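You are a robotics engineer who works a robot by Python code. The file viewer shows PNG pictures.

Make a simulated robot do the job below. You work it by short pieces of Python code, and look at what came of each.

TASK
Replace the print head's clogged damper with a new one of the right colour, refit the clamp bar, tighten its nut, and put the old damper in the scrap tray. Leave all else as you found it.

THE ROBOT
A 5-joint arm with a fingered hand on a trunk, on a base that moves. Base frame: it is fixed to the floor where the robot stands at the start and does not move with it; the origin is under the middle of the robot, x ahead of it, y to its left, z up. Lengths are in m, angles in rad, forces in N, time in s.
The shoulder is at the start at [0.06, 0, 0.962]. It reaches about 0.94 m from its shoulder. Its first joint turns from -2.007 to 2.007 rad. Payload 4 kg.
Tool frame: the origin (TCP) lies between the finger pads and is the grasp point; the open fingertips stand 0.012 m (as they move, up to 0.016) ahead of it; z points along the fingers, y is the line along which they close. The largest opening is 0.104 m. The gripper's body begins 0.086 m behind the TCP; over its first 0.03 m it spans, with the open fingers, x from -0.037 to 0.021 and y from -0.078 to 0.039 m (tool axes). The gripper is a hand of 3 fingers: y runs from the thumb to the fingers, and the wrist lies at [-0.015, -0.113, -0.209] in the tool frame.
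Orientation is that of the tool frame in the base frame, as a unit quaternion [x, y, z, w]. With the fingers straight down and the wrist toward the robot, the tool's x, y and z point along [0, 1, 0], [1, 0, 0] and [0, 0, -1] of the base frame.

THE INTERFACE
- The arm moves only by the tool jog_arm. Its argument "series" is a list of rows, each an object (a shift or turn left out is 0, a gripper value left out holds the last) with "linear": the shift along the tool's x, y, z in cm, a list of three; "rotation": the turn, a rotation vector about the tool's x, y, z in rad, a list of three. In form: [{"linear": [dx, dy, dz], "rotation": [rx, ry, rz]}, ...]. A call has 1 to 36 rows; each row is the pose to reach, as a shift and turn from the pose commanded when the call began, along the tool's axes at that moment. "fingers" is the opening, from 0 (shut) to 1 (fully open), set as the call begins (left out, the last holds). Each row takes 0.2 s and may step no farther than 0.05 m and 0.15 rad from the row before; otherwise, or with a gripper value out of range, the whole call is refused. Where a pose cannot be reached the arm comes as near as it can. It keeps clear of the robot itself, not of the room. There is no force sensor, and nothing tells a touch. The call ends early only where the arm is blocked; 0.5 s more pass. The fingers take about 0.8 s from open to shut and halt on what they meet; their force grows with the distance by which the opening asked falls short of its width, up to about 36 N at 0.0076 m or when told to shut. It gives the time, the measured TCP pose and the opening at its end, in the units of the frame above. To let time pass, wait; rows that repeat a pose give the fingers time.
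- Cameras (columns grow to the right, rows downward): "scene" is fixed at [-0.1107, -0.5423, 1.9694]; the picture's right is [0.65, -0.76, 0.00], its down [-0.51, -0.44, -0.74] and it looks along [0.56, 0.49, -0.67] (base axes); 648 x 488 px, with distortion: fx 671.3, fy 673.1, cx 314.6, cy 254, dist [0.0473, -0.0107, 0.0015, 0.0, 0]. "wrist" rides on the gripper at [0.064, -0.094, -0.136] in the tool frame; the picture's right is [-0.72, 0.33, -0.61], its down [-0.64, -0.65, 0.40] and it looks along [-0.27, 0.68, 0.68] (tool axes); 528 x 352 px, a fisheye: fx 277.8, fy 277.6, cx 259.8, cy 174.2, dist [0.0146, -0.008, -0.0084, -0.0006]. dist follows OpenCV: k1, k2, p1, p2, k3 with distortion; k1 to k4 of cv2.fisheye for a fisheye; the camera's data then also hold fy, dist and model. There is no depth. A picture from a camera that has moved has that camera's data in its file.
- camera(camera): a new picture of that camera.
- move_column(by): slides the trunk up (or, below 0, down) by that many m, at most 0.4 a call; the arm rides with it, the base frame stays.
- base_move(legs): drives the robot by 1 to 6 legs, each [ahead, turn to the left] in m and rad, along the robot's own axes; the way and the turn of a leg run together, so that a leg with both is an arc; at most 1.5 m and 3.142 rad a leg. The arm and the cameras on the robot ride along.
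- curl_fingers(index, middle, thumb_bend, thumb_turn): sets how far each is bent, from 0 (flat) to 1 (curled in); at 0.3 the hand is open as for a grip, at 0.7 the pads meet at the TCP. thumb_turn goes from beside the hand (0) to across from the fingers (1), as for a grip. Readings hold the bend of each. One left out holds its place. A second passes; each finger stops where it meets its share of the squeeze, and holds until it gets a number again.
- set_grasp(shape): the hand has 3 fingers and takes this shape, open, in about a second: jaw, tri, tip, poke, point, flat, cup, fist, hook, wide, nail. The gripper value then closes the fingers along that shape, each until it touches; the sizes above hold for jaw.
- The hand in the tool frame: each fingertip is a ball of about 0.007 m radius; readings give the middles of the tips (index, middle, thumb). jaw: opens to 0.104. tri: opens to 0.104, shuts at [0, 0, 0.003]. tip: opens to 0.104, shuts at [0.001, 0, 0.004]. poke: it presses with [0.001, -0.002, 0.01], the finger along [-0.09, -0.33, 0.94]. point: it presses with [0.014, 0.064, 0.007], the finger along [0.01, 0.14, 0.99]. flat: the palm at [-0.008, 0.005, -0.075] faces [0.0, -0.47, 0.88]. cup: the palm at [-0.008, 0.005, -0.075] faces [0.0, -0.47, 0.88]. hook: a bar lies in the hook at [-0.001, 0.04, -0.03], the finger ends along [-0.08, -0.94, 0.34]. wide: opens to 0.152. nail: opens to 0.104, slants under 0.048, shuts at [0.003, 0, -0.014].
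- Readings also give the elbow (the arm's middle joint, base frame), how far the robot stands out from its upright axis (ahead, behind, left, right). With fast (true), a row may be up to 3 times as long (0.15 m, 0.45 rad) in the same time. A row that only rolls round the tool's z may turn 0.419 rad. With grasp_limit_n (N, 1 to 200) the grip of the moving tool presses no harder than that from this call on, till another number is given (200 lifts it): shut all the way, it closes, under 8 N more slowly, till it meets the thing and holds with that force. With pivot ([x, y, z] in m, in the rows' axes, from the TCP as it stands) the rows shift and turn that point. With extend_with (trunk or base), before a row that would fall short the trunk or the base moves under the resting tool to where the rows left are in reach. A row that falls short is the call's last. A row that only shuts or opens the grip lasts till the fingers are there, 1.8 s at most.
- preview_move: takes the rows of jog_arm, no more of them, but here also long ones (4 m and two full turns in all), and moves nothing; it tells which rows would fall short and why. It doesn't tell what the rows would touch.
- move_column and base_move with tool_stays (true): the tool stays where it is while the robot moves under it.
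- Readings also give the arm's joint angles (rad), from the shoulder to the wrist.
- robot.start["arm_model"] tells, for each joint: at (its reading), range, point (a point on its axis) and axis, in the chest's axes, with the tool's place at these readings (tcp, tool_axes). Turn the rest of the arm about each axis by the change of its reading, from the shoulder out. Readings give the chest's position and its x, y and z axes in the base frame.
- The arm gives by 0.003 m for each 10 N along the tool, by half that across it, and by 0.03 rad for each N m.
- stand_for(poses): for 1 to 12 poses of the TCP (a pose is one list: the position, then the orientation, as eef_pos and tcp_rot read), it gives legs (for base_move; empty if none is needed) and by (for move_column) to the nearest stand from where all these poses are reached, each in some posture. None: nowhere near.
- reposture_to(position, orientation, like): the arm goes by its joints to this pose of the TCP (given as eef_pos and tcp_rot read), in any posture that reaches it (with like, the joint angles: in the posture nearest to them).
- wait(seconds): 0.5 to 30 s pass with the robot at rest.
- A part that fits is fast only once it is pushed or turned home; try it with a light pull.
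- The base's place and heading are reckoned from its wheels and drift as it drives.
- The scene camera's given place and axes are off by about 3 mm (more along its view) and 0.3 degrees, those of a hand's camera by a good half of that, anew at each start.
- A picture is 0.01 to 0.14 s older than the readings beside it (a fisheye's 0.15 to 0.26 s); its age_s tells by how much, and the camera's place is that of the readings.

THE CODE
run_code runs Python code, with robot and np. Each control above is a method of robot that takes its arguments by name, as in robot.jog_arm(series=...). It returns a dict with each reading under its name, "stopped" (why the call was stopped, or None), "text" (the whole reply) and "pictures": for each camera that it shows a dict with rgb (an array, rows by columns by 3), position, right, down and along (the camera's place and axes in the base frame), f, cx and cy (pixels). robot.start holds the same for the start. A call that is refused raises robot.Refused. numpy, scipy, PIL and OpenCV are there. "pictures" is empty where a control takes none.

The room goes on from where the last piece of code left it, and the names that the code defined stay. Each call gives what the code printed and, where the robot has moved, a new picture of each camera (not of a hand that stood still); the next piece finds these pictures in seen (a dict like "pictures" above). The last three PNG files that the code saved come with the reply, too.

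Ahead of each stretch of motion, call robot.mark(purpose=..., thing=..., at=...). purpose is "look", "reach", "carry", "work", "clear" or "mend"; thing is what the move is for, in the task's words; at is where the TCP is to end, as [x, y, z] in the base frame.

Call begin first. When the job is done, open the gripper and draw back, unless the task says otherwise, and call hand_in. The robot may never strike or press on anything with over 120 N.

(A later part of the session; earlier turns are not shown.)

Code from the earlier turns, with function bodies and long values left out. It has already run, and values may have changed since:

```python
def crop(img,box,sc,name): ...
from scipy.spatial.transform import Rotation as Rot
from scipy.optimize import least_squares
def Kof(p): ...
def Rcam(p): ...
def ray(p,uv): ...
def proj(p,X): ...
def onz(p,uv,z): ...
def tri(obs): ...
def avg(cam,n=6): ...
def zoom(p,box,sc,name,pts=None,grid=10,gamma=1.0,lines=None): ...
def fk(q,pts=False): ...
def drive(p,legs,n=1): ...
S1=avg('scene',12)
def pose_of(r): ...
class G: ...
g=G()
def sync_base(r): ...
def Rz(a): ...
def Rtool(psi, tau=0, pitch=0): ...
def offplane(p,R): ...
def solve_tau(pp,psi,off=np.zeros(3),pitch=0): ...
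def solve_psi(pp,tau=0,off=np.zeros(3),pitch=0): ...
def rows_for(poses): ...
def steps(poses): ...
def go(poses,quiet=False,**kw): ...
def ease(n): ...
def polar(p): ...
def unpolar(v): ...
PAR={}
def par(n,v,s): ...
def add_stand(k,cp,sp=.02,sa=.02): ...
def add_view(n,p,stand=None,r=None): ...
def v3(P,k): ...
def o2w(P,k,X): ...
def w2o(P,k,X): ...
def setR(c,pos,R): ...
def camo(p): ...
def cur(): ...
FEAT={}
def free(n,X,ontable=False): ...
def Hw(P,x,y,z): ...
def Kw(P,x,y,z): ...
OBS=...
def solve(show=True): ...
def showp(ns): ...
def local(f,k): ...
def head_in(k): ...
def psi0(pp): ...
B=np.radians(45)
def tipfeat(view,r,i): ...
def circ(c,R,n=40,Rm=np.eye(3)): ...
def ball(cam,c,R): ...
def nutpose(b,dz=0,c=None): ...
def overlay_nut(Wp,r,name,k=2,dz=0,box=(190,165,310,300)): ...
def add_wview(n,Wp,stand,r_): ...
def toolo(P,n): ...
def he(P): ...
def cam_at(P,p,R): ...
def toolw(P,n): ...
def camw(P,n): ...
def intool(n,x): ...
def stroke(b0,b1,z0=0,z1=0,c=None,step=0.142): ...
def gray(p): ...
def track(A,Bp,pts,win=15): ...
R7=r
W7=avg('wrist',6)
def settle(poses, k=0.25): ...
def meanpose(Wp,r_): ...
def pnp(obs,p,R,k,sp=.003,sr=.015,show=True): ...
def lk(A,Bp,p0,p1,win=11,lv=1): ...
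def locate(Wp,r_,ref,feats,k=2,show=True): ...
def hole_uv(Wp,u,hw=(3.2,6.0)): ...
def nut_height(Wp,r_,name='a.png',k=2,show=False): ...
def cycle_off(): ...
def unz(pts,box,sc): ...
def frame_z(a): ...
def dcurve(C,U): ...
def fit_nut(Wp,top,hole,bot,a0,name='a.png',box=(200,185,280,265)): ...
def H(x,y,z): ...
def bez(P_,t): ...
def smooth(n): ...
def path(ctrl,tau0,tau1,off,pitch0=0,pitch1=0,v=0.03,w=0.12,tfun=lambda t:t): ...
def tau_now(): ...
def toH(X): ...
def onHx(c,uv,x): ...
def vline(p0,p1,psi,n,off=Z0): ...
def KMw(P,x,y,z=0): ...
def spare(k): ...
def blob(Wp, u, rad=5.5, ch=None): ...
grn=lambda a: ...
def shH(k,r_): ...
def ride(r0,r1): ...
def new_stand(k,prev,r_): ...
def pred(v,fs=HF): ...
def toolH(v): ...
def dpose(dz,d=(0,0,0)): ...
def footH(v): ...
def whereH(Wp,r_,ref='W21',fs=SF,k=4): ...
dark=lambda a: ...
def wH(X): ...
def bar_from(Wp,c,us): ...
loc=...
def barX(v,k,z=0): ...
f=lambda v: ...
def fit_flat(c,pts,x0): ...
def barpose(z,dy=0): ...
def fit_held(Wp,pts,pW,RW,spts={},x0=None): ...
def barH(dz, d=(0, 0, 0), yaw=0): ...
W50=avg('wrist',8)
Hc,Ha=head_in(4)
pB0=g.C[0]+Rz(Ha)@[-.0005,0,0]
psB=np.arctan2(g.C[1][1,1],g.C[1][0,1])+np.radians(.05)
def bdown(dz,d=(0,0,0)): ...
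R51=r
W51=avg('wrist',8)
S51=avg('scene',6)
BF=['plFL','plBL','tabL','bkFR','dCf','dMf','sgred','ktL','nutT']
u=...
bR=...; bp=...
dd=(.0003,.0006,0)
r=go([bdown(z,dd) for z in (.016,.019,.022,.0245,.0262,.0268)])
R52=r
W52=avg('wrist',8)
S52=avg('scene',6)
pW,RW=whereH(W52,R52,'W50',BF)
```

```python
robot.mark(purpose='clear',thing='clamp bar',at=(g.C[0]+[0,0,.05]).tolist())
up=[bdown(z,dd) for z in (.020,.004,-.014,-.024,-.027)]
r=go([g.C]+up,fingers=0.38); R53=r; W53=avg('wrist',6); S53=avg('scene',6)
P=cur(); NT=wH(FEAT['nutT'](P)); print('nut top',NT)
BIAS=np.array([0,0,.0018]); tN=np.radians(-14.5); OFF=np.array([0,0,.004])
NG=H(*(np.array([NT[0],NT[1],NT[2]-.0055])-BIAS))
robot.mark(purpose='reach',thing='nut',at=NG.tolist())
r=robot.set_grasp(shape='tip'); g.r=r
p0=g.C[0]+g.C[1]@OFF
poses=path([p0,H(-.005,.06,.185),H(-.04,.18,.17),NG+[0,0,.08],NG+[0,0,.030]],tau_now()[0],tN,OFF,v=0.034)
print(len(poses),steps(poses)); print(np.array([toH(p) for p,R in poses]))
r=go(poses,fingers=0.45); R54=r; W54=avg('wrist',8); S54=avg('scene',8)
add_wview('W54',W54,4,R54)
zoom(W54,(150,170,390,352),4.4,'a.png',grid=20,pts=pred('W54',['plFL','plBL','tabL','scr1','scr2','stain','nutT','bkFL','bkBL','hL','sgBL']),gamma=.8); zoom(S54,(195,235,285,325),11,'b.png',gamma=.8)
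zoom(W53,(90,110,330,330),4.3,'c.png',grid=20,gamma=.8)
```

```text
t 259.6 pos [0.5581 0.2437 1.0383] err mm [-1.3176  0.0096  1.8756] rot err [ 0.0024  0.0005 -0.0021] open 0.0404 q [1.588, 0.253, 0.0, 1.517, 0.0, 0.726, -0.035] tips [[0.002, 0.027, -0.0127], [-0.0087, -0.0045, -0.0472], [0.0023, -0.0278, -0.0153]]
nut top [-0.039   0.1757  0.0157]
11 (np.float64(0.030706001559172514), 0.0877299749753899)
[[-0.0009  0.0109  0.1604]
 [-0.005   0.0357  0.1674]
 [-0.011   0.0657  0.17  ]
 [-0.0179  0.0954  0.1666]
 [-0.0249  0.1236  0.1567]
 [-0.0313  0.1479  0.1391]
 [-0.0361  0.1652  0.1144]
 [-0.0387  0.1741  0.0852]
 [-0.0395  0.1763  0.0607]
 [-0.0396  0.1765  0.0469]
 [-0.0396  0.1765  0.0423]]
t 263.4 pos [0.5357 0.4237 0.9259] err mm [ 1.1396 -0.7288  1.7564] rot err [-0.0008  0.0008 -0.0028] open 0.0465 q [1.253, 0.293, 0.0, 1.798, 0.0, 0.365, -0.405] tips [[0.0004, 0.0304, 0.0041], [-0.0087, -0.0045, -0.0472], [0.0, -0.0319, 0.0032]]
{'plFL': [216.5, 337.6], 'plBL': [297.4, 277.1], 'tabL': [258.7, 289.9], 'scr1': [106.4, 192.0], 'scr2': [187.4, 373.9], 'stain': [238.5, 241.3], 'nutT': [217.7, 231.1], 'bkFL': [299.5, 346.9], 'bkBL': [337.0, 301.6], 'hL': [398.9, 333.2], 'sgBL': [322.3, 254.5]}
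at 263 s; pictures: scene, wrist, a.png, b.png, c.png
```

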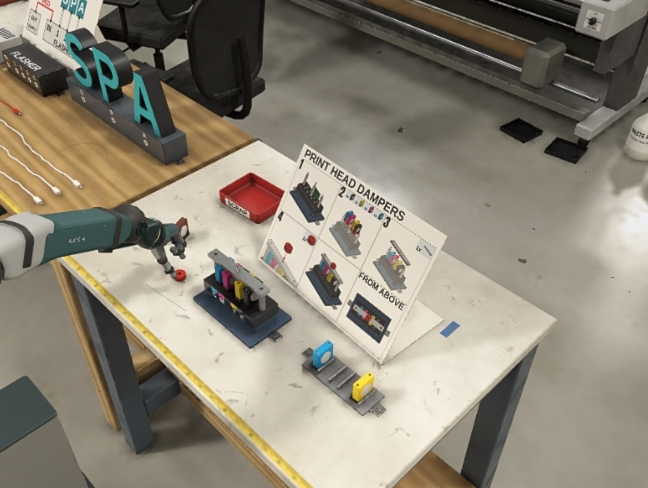

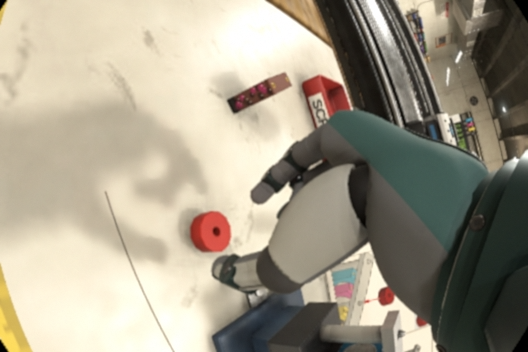

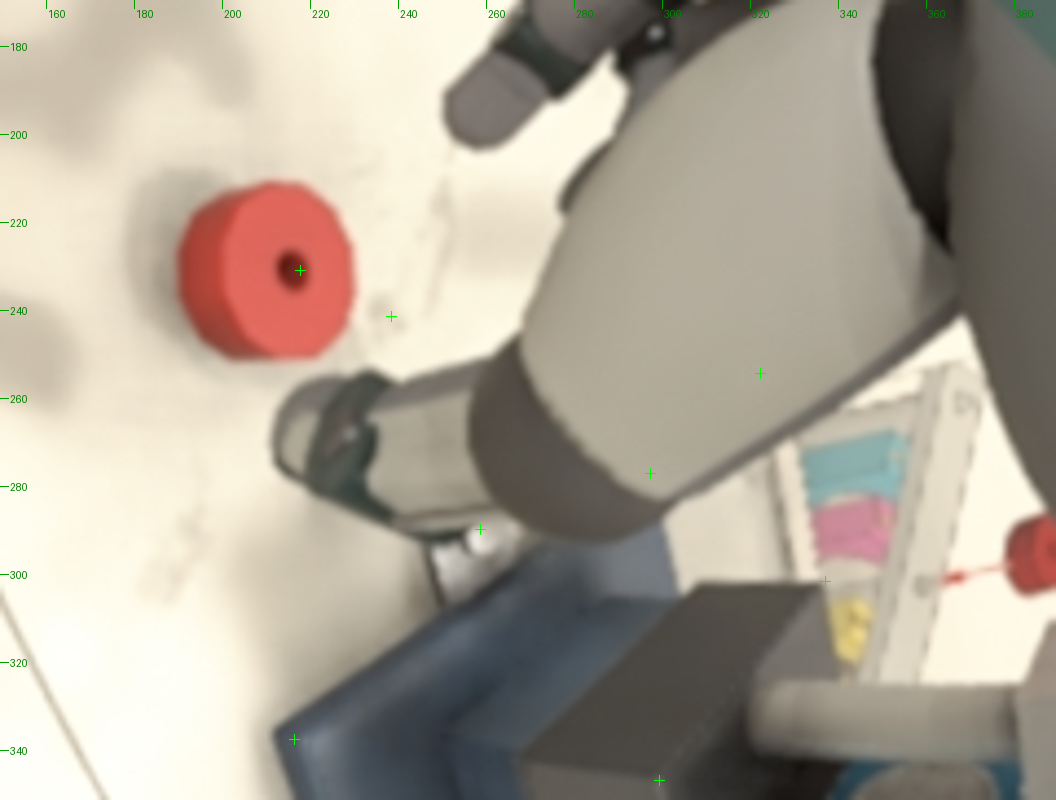

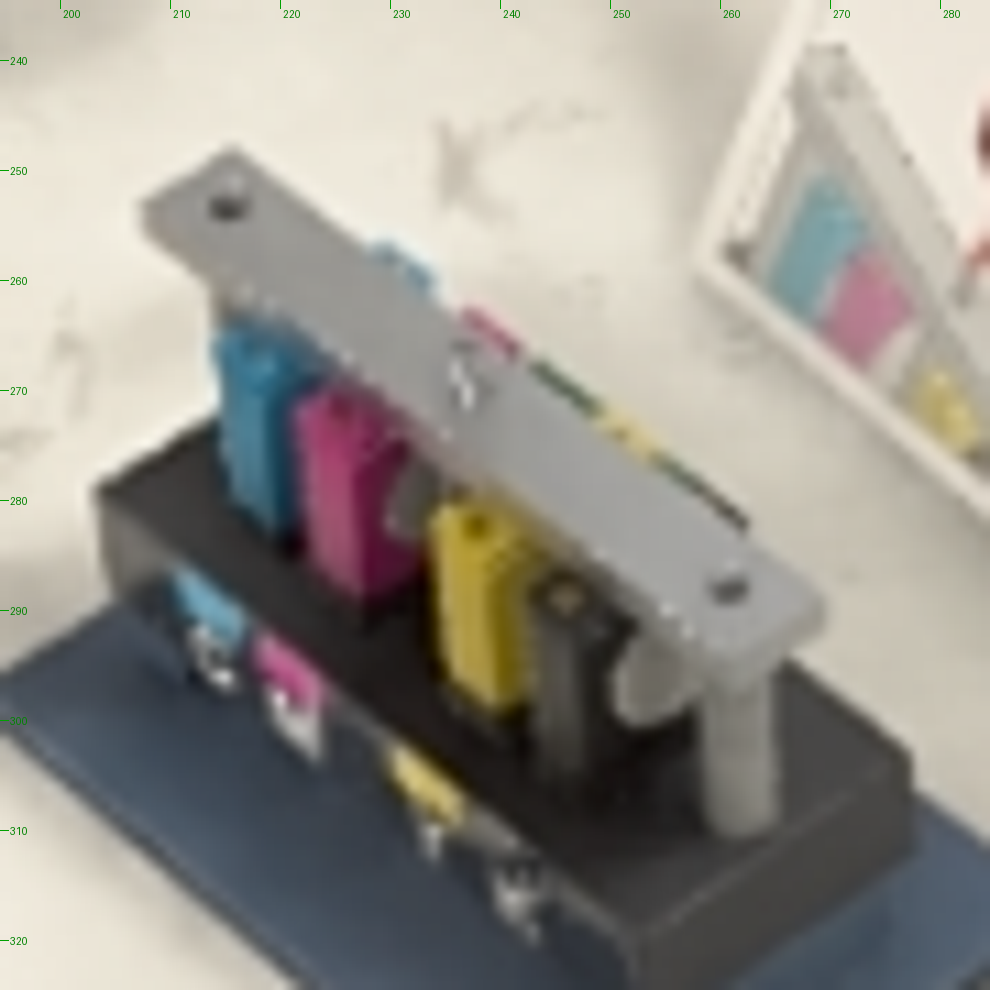

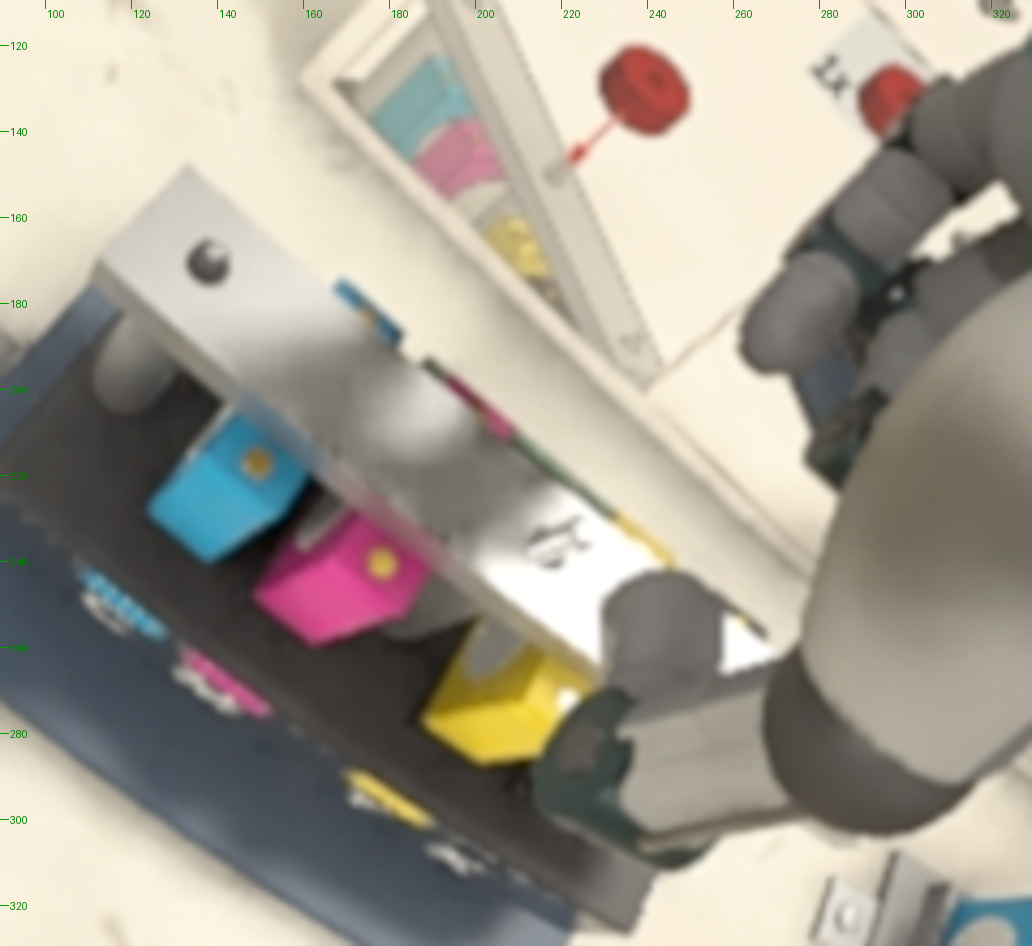

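```python
poses=[solve_psi(NG+[0,0,z],tN,OFF)[:2] for z in (.024,.014,.006,.0015,0)]
r=go(poses,fingers=0.42); R55=r; W55=avg('wrist',6)
r=go([g.C,g.C],fingers=0,grasp_limit_n=9); R56=r; W56=avg('wrist',6)
P=cur(); c0=cam_at(P,np.zeros(3),np.eye(3)); a0=g.C[1].T@[0,0,1]
L=[proj(c0,circ(OFF+z*a0,.0147,40,frame_z(a0))) for z in (.0055,-.0065)]
zoom(W55,(200,185,280,265),10,'a.png',lines=L); zoom(W56,(200,185,280,265),10,'b.png')
```

```text
t 264.8 pos [0.535  0.4232 0.8957] err mm [ 0.4396 -1.2288  1.5564] rot err [ 0.0003  0.0028 -0.0019] open 0.0437 q [1.253, 0.328, 0.0, 1.841, 0.0, 0.286, -0.405] tips [[-0.0001, 0.029, 0.0045], [-0.0087, -0.0045, -0.0472], [-0.0006, -0.0303, 0.0035]]
t 266.5 pos [0.535  0.4233 0.8958] err mm [ 0.4396 -1.1288  1.6564] rot err [ 0.0003  0.0028 -0.0019] open 0.0243 q [1.253, 0.328, 0.0, 1.84, 0.0, 0.286, -0.405] tips [[0.0004, 0.0188, 0.0035], [-0.0081, -0.0042, -0.0536], [-0.0005, -0.0208, 0.0035]]
at 266 s; pictures: scene, wrist, a.png, b.png
```

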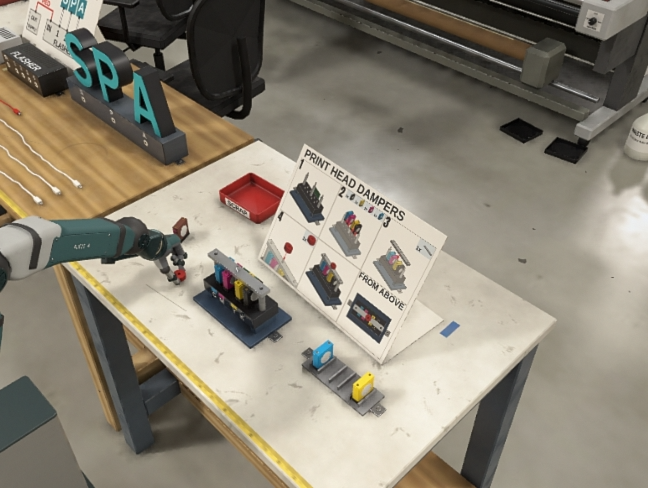

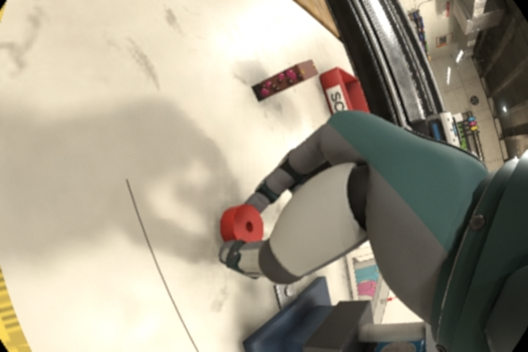

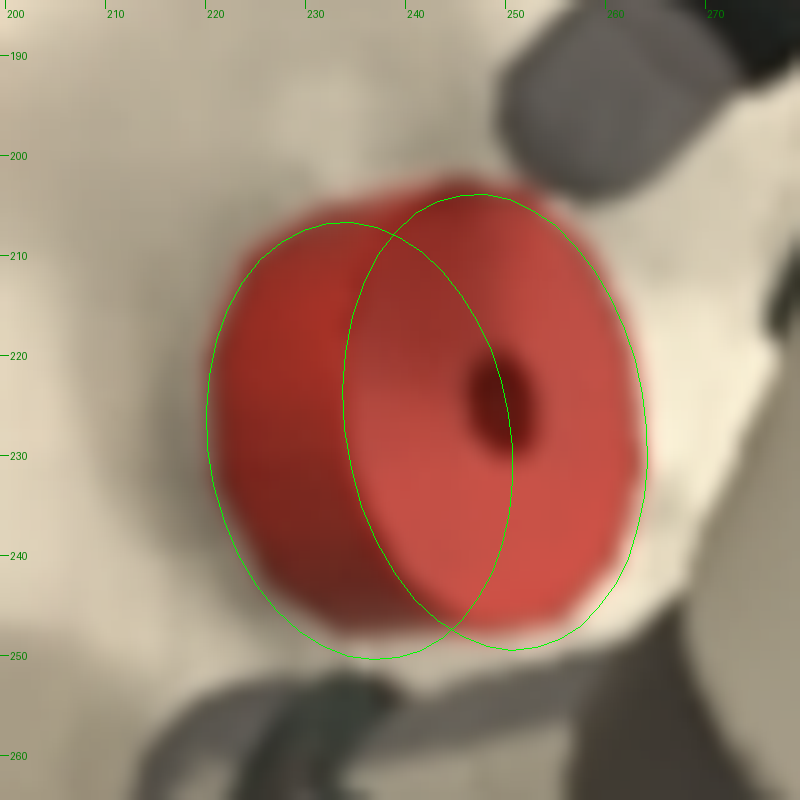

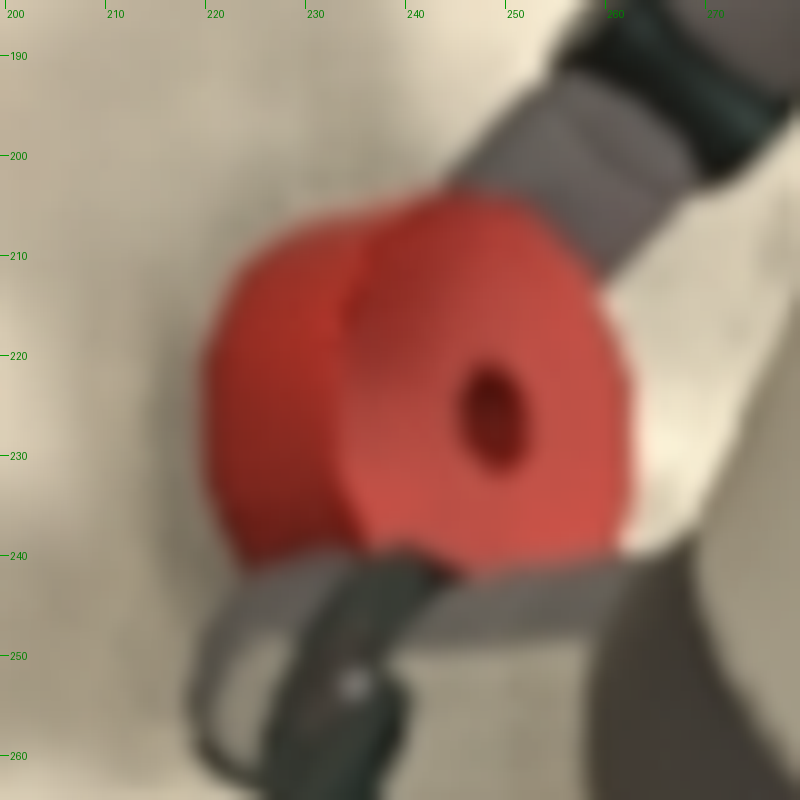

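```python
NS=H(*(np.array([0,0,0.1445])-BIAS)); mOFF=np.array([.0004,-.0006,.004])
robot.mark(purpose='carry',thing='nut: onto the stud',at=H(0,0,.137).tolist())
p0=g.C[0]+g.C[1]@mOFF
poses=path([p0,p0+[0,0,.11],H(-.04,.17,.19),H(-.005,.03,.19),NS+[0,0,.03],NS],tN,tN,mOFF,v=0.032)
print(len(poses),steps(poses)); print(np.array([toH(p+R@mOFF) for p,R in poses]))
r=go(poses); R57=r; W57=avg('wrist',10); S57=avg('scene',10)
add_wview('W57',W57,4,R57)
zoom(W57,(50,90,310,352),4,'a.png',grid=20,pts=pred('W57',['plFL','plFR','plBL','tabL','bkFR','hL','hR','barFL','barBL','barFR','dCf','dMf','dYf','dKf','stud','sgred','sgBL']),gamma=.8); zoom(W57,(200,185,280,265),10,'b.png'); zoom(S57,(215,240,260,285),18,'c.png')
```

```text
13 (np.float64(0.02907712578029763), 0.04975233679168367)
[[-0.0397  0.1756  0.0214]
 [-0.0396  0.1749  0.0461]
 [-0.039   0.172   0.075 ]
 [-0.0375  0.1651  0.1032]
 [-0.0346  0.1521  0.129 ]
 [-0.0301  0.1326  0.1499]
 [-0.0245  0.1081  0.1643]
 [-0.0181  0.081   0.1724]
 [-0.0116  0.0528  0.1747]
 [-0.0053  0.0248  0.1705]
 [-0.0011  0.0055  0.1588]
 [-0.0001  0.0003  0.1471]
 [ 0.      0.      0.1427]]
t 269.5 pos [0.5598 0.2466 1.0303] err mm [0.3138 0.6052 1.7418] rot err [0.0001 0.0014 0.0003] open 0.0242 q [1.56, 0.241, 0.0, 1.564, 0.0, 0.651, -0.405] tips [[0.0004, 0.0188, 0.0035], [-0.0089, -0.0026, -0.0584], [0.0003, -0.0206, 0.0027]]
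{'plFL': [44.7, 175.5], 'plFR': [154.6, 350.4], 'plBL': [142.8, 133.5], 'tabL': [92.2, 140.8], 'bkFR': [192.0, 334.6], 'hL': [168.8, 137.2], 'hR': [258.8, 308.3], 'barFL': [147.1, 123.6], 'barBL': [172.9, 114.8], 'barFR': [258.5, 329.7], 'dCf': [160.2, 186.5], 'dMf': [178.0, 220.7], 'dYf': [206.5, 270.7], 'dKf': [222.9, 297.5], 'stud': [226.4, 231.5], 'sgred': [259.1, 151.1], 'sgBL': [184.8, 118.9]}
at 269 s; pictures: scene, wrist, a.png, b.png, c.png
```

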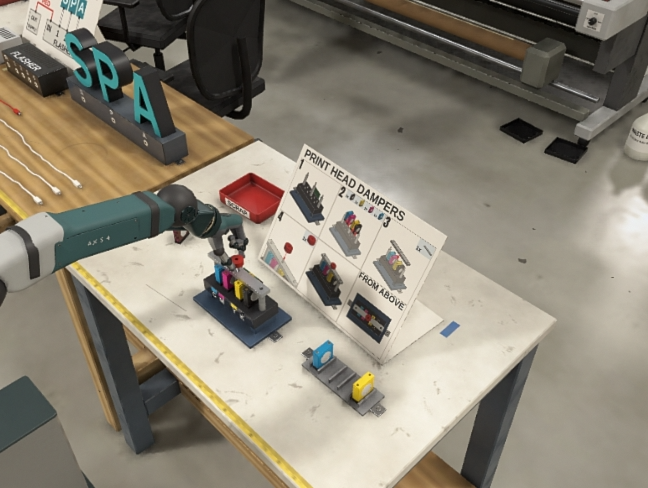

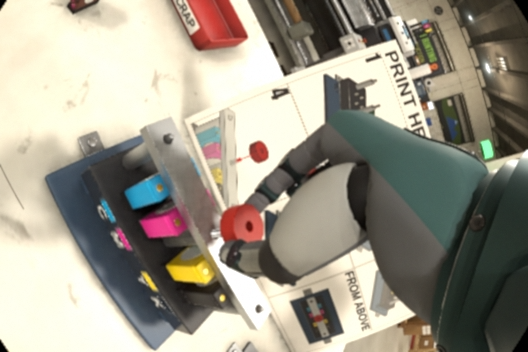

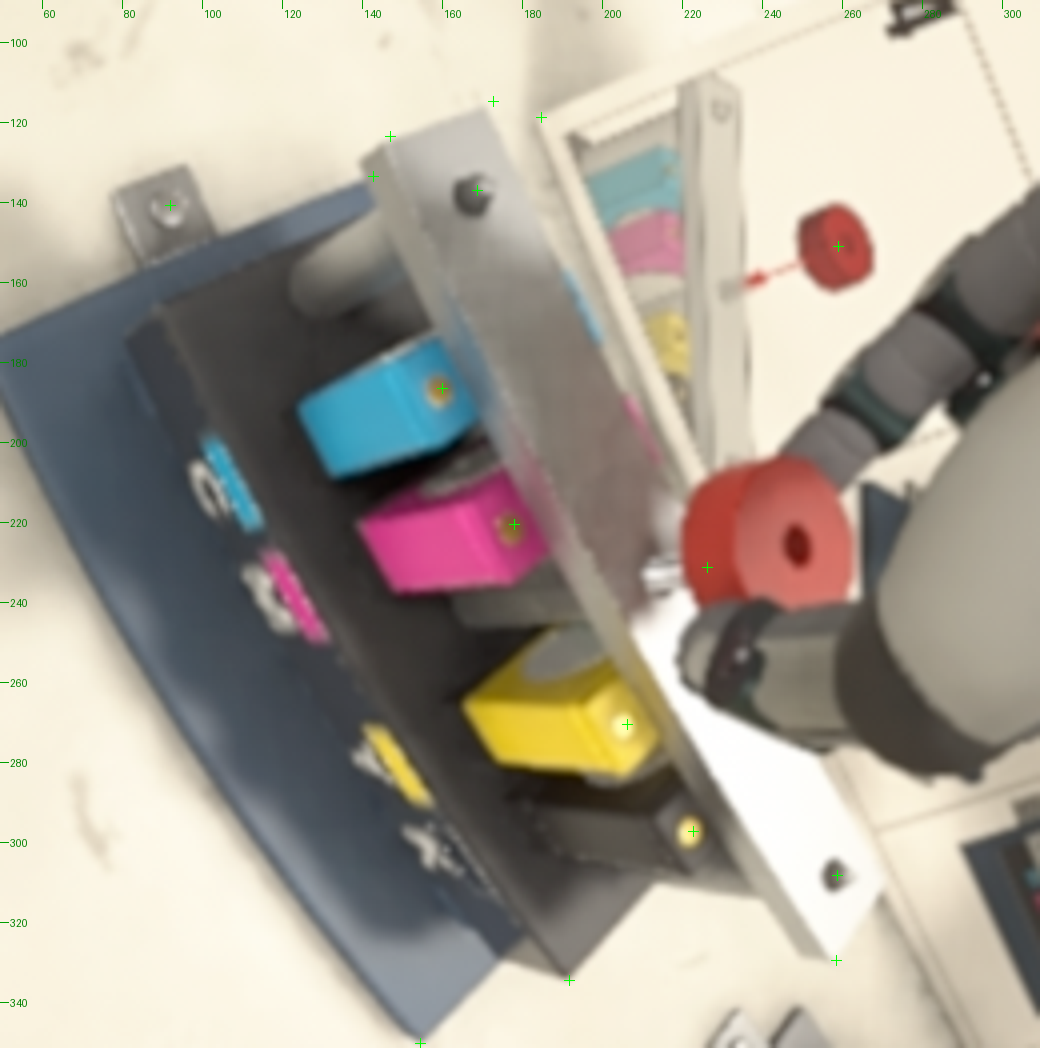

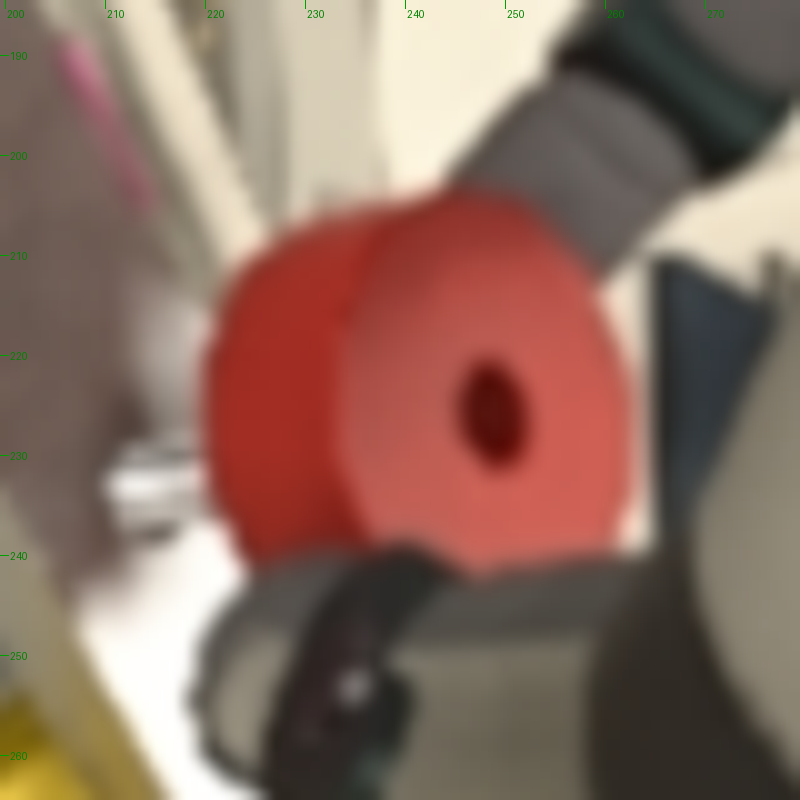

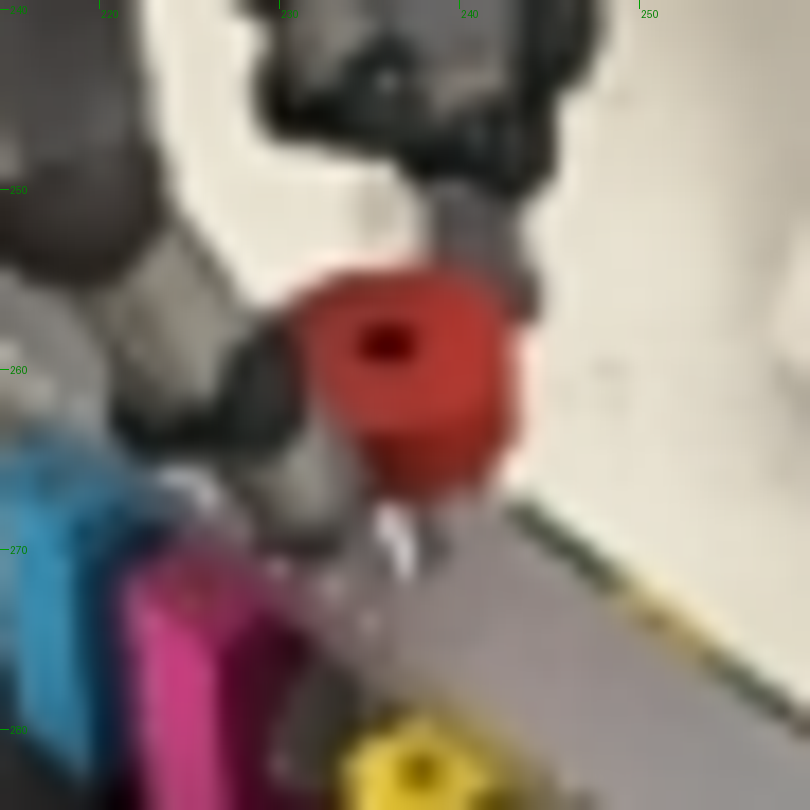

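```python
OBS['W57']=dict(plFR=(154.3,349.5),tabL=(91.7,141),bkFR=(191.3,334),hL=(167.5,138),hR=(258.4,308.3),barFL=(145.3,124.5),barBL=(170.3,116),barFR=(257.3,330),dCf=(159.1,186.7),dMf=(176.8,221.3),dYf=(205.3,270.5),dKf=(221.8,297.3),sgred=(258.3,151.2))
for i in range(3): PAR['W57p%d'%i][2]=.0012
solve(); P=cur(); Hc,Ha=head_in(4); cs=camw(P,'S'); c=camw(P,'W57')
red=lambda a:255-a[...,0]
uW=blob(W57,(248.9,225.7),7,red); uS=blob(S57,(236,258.5),2.8,red); uS0=blob(S1,(236.8,264.1),2.8,red); print(uW,uS,uS0,proj(cs,FEAT['nut'](P)))
uS=uS+proj(cs,FEAT['nut'](P))-uS0
def tri_w(obs):
    f=lambda X:np.concatenate([(proj(c_,X)-u)/s_ for c_,u,s_ in obs]); s=least_squares(f,FEAT['nut'](P),x_scale=.001); return wH(s.x),np.round(s.fun,1)
X,e=tri_w([(c,uW,.3),(cs,uS,.12)]); print('nut top',X,e)
pW,w=toolH('W57'); RW=Rtool(0)@Rot.from_rotvec(w).as_matrix(); print('in tool',RW.T@(X-pW),'tool',pW,'cmd',toH(g.C[0]))
bx=(200,185)
mN,aN=fit_nut(W57,unz([(470,188),(540,208),(600,285),(632,390),(633,470),(620,540),(335,400),(345,300),(375,230),(345,500)],bx,10),uW,unz([(200,390),(205,330),(240,260),(290,220),(207,490),(245,568)],bx,10),RW.T@[0,0,1])
print('axis',RW@aN,'top from fit',pW+RW@(mN+.006*aN),'bottom',pW+RW@(mN-.010*aN))
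```

```text
S rms 0.28 {'bkBR': [0.4, -1.1]}
W0 rms 0.35 {}
W2 rms 0.40 {'plFR': [-0.1, 1.1], 'scr2': [1.0, 0.5], 'sgred': [0.9, 0.8]}
W3 rms 0.37 {'tabL': [0.6, -0.9], 'ti3': [0.7, -1.0]}
W4 rms 0.29 {}
W5 rms 0.25 {}
W6 rms 0.31 {}
W7 rms 0.40 {'tabL': [-1.0, 0.4], 'barFLb': [1.0, -0.3]}
W13 rms 0.33 {'dKf': [-0.2, -1.3]}
W15 rms 0.39 {}
W16 rms 0.27 {}
W19 rms 0.40 {'stud': [-1.5, 0.4], 'mFL': [0.3, -1.1]}
W25 rms 0.17 {}
W26 rms 0.26 {}
W27 rms 0.15 {}
W31 rms 0.28 {}
W21 rms 0.33 {'mBR': [1.1, -0.1]}
W22 rms 0.27 {}
W32 rms 0.19 {}
W37 rms 0.28 {}
W38 rms 0.36 {}
W43 rms 0.36 {}
W50 rms 0.25 {}
W57 rms 0.39 {'barBL': [1.3, -0.6]}
[248.7094 225.8829] [235.9027 258.4882] [236.8928 264.1683] [236.8416 264.2258]
nut top [0.0004 0.0014 0.1508] [-1.8  1.4  1.1 -2.7]
in tool [-0.0001 -0.0008 -0.0015] tool [0.0012 0.0014 0.1494] cmd [0.0004 0.0008 0.1467]
nut in tool [ 1.3072 -0.2775  4.0322] [-0.2669 -0.0124 -0.9636] rms 0.29603598359177435
axis [-0.0046 -0.0208  0.9998] top from fit [0.0009 0.0015 0.1511] bottom [0.0009 0.0018 0.1351]
at 269 s; pictures: a.png
```

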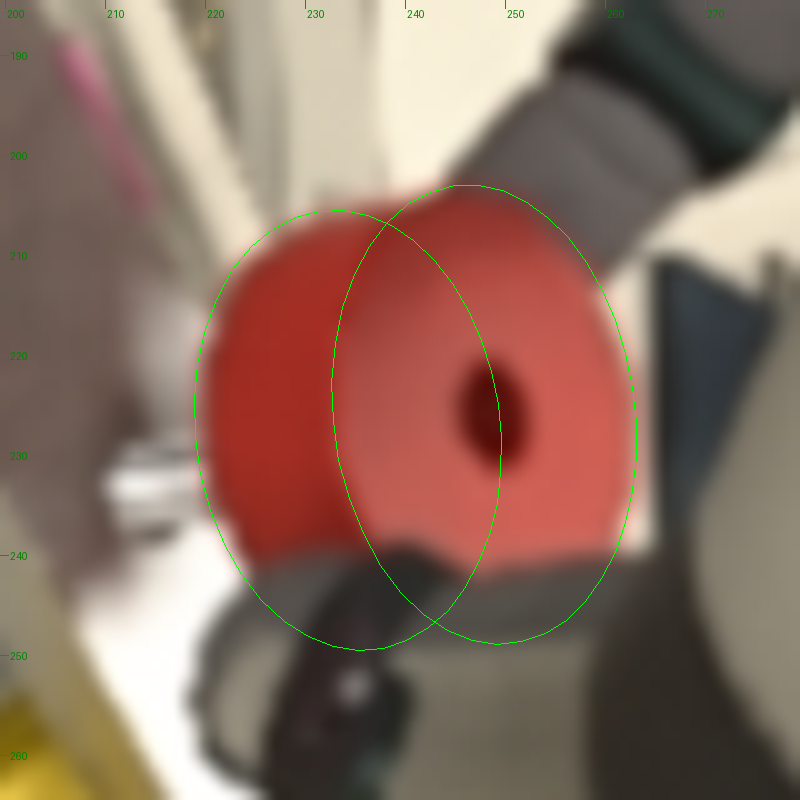

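```python
NS2=g.C[0]+g.C[1]@OFF+Rz(Ha)@[-.0005,-.0013,0]
def ndown(dz): return solve_psi(NS2-[0,0,dz],tN,OFF)[:2]
robot.mark(purpose='work',thing='nut: onto the stud',at=ndown(.012)[0].tolist())
r=go([ndown(z) for z in (.0008,.003,.0055,.008,.010,.0115,.012)]); R58=r; W58=avg('wrist',8); S58=avg('scene',8)
NF=['plFR','tabL','bkFR','hL','hR','barFL','barFR','dCf','dMf','dYf','dKf','sgred']
pW,RW=whereH(W58,R58,'W57',NF); c=cam_at(P,Hw(P,*pW),Rz(P['Ha'])@RW)
uW=blob(W58,(248.9,225.7),7,red); uS=blob(S58,(236.5,262.5),2.8,red)+proj(cs,FEAT['nut'](P))-uS0; print(uW,uS)
X,e=tri_w([(c,uW,.3),(cs,uS,.12)]); print('nut top',X,e,'seated',P['nutz'],'tool',pW)
zoom(W58,(200,185,280,265),10,'a.png'); zoom(S58,(215,240,260,285),18,'b.png')
```

```text
t 271.0 pos [0.5593 0.2436 1.0191] err mm [ 0.4187 -1.1417  2.5418] rot err [-0.0024 -0.0022 -0.0012] open 0.0237 q [1.562, 0.244, 0.0, 1.59, 0.0, 0.62, -0.407] tips [[0.0004, 0.0188, 0.0035], [-0.0089, -0.0026, -0.0584], [0.0003, -0.0206, 0.0027]]
pnp corr mm [-0.0085  0.623  -0.1302] rad [0.0013 0.0011 0.0004] median px 0.31 {'dCf': [-1.9, -6.7]}
[248.8677 225.2942] [236.7195 262.7554]
nut top [ 0.0001 -0.      0.1393] [-0.2  0.2  0.1 -0.3] seated 0.1351234696557719 tool [ 0.0003 -0.0003  0.1377]
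at 271 s; pictures: scene, wrist, a.png, b.png
```

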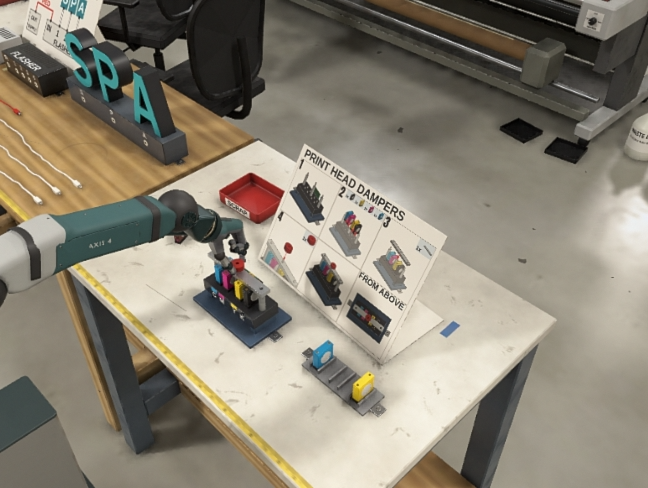

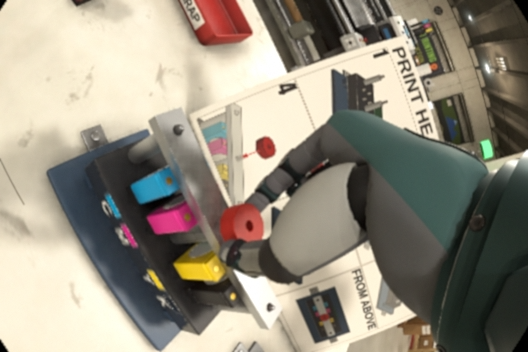

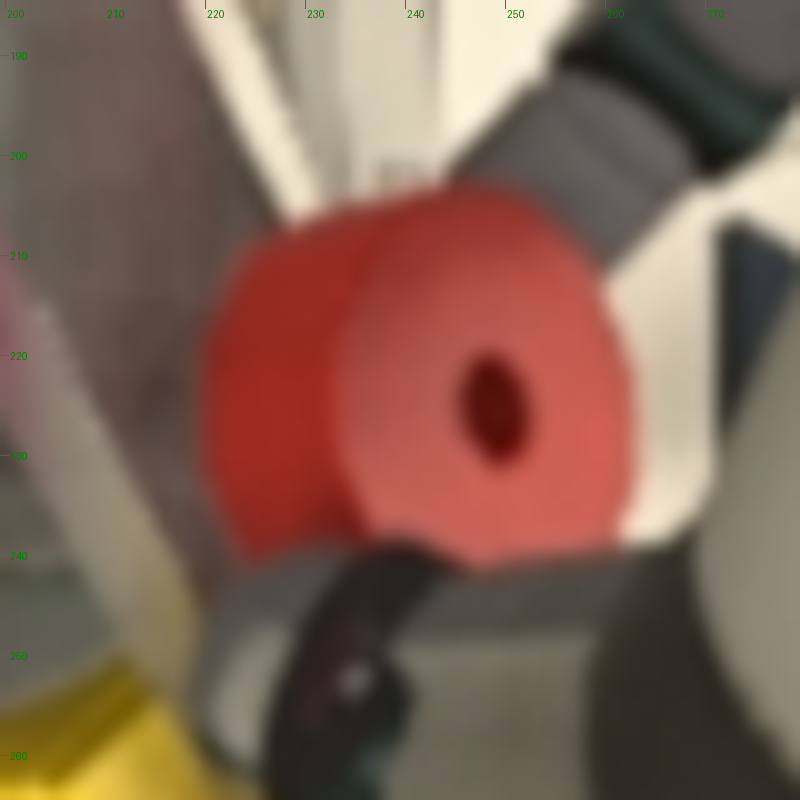

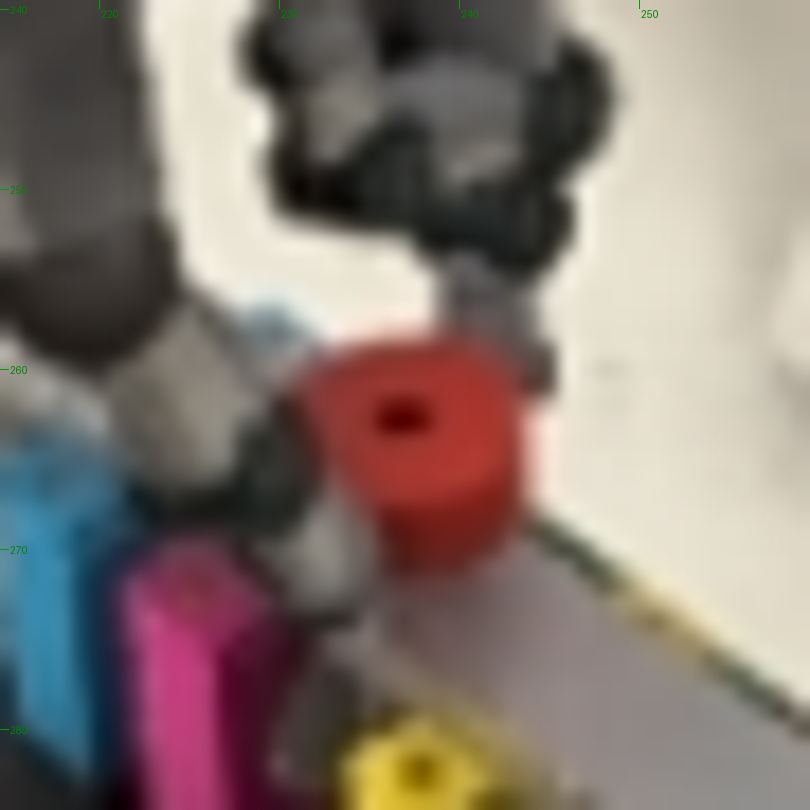

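```python
pin=g.C[0]+g.C[1]@OFF
NUT=pin-[0,0,.0042-.0005]; PS0=psi0(NUT); b_now=np.arctan2(g.C[1][1,1],g.C[1][0,1])-PS0; print(np.degrees(b_now))
poses=[nutpose(b_now,.0030)]+settle(stroke(b_now,-B,.0030,.0026,step=.11)); print(len(poses),steps(poses))
robot.mark(purpose='work',thing='nut: screw it down',at=poses[-1][0].tolist())
r=go(poses); R59=r; W59=avg('wrist',6)
zoom(W59,(200,185,280,265),10,'b.png')
```

```text
19.946968725540046
17 (np.float64(0.0006999999999999229), 0.10755752736175854)
t 274.7 pos [0.5567 0.2415 1.0173] err mm [-0.273  -0.5246  2.8286] rot err [-0.0018  0.0013 -0.001 ] open 0.0238 q [1.634, 0.094, 0.0, 1.981, 0.0, 0.112, 1.009] tips [[0.0013, 0.018, 0.004], [-0.0091, -0.0038, -0.0595], [0.0012, -0.0213, 0.0028]]
at 275 s; pictures: scene, wrist, b.png
```

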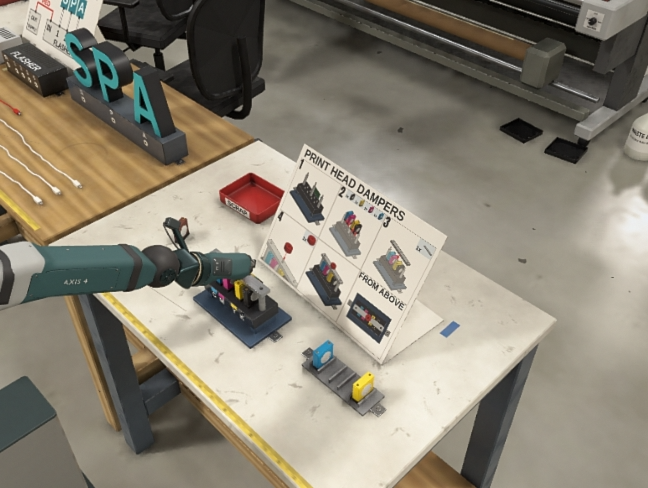

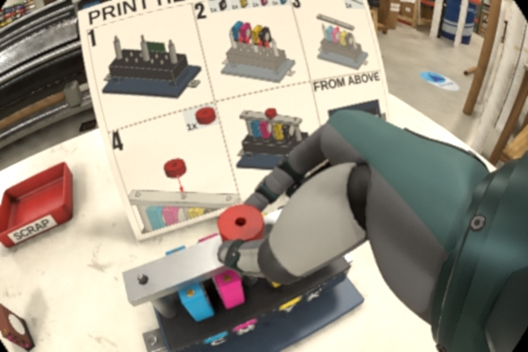

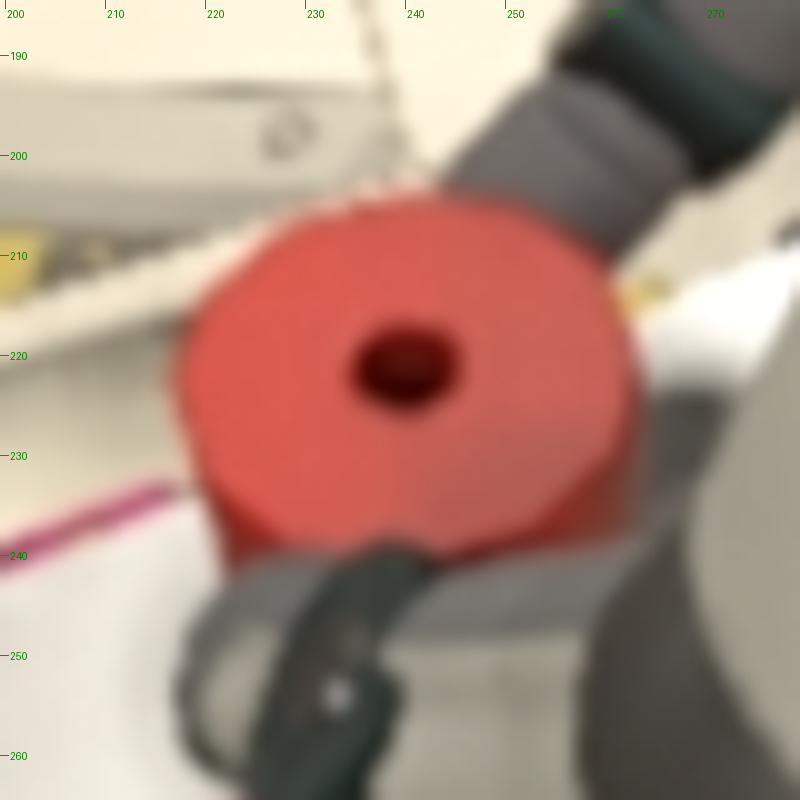

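```python
pW,RW=whereH(W59,R59,'W5',['hL','barBL','barFL','dCf','tabL','plFR','bkFR','sgBL','sgred']); print('pinch',pW+RW@OFF,'cmd',toH(g.C[0]+g.C[1]@OFF))
r=go([g.C]+stroke(-B,B,.0028,.0036),fingers=0.42); R60=r; W60=avg('wrist',4)
SIDE=['plFL','plFR','bkFR','hL','hR','barFL','barFR','tabL','dYf','dKf','barFLb','bkFL']
g.rise=nut_height(W60,R60,k=4,show=True)
pW,RW=whereH(W60,R60,'W7',SIDE); print('pinch',pW+RW@OFF,'cmd',toH(g.C[0]+g.C[1]@OFF))
print('check on old pictures',nut_height(W7,R7,'b.png',2))
```

```text
pnp corr mm [ 0.1718  0.6914 -0.3239] rad [-0.0096  0.0122  0.0036] median px 0.35 {}
pinch [-0.0002 -0.0014  0.132 ] cmd [ 0.0002 -0.0015  0.1297]
t 279.6 pos [0.5574 0.245  1.0172] err mm [-0.0535 -0.828   1.6186] rot err [-0.0031  0.001  -0.001 ] open 0.0443 q [1.527, 0.124, 0.0, 1.868, 0.0, 0.22, -0.976] tips [[0.0003, 0.0294, 0.0041], [-0.0083, -0.0036, -0.047], [0.0007, -0.0309, 0.0026]]
pnp corr mm [-1.4555  0.1944 -0.1898] rad [ 0.0101  0.0092 -0.0038] median px 0.16 {}
nut rise 4.45 mm [ 0.  -0.1]
pnp corr mm [-1.4555  0.1944 -0.1898] rad [ 0.0101  0.0092 -0.0038] median px 0.16 {}
pinch [-0.0008 -0.002   0.1322] cmd [ 0.0002 -0.0015  0.1307]
nut rise 0.74 mm [ 0. -0.]
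check on old pictures 0.0007409362920876968
at 280 s; pictures: scene, wrist, a.png, b.png
```

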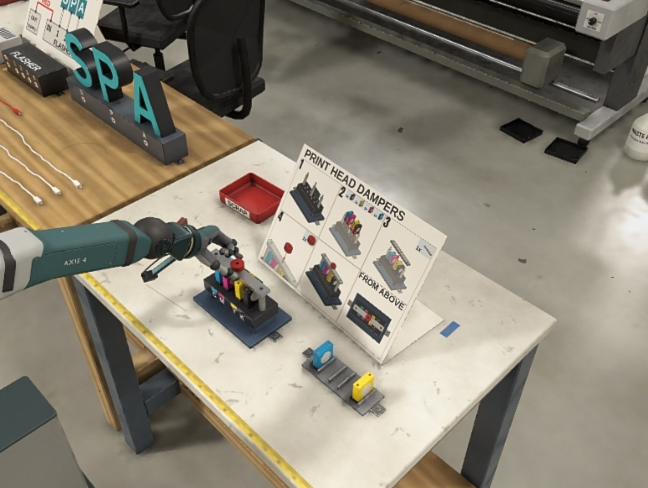

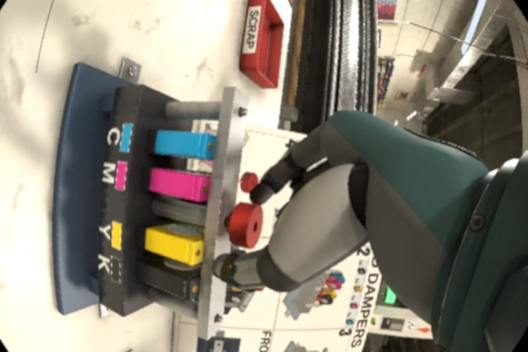

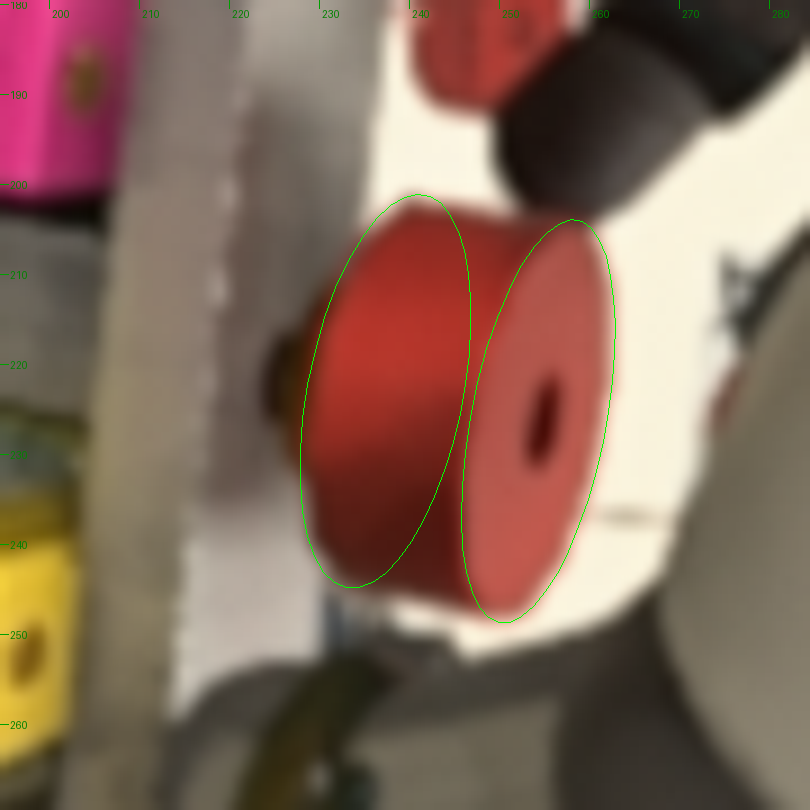

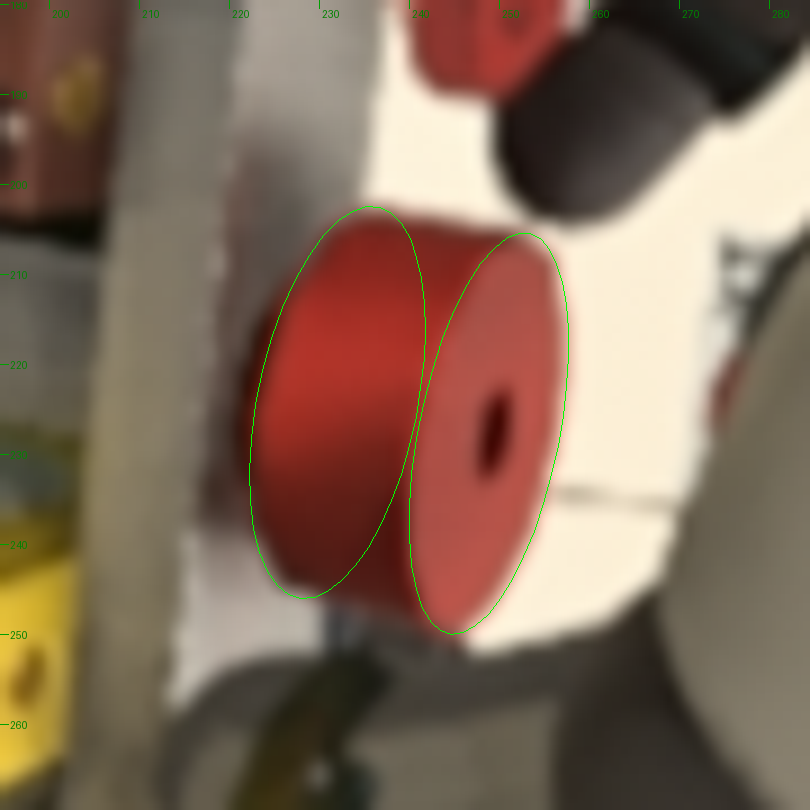

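```python
NUT=NUT+Rz(Ha)@[.0003,.0015,.0013]; PS0=psi0(NUT); ZERO=0.0005; g.n=1; TOP=[]; HS=[g.rise]
def cycle_on(force=9,push=0.001,b1=-B):
    z0=g.rise-ZERO
    first=nutpose(B,z0)
    pre=[] if np.linalg.norm(first[0]-g.C[0])<0.0006 else [first]
    if pre: go(pre,quiet=True)
    r=go([g.C]+stroke(B,b1,z0,z0-push),fingers=0,grasp_limit_n=force); g.n+=1; g.rT=r; g.WT=avg('wrist',3)
    if r['stopped']: return True
    r=go([g.C]+stroke(b1,B,z0-push,max(z0-.00025,0)),fingers=0.42,quiet=True); g.W=avg('wrist',4); g.rS=r
    g.rise=nut_height(g.W,r,k=4); HS.append(g.rise); return r['stopped']
for i in range(2):
    if cycle_on(): break
```

```text
t 285.3 pos [0.5576 0.2428 1.0175] err mm [ 0.1981 -0.6886  1.3783] rot err [-0.0005  0.001  -0.0005] open 0.0223 q [1.63, 0.094, 0.0, 1.979, 0.0, 0.113, 1.012] tips [[0.0, 0.0188, 0.0043], [-0.0079, -0.0024, -0.0579], [0.0012, -0.0197, 0.0035]]
nut rise 4.05 mm [ 0.  -0.2]
t 295.3 pos [0.5577 0.2441 1.0171] err mm [0.2981 0.6114 1.3784] rot err [ 0.0008 -0.0005 -0.0025] open 0.0275 q [1.63, 0.094, 0.0, 1.981, 0.0, 0.11, 1.012] tips [[0.0018, 0.019, 0.0033], [-0.008, -0.0031, -0.0592], [0.0004, -0.02, 0.0027]]
nut rise 3.81 mm [ 0.1 -0.4]
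at 300 s; pictures: scene, wrist, a.png
```

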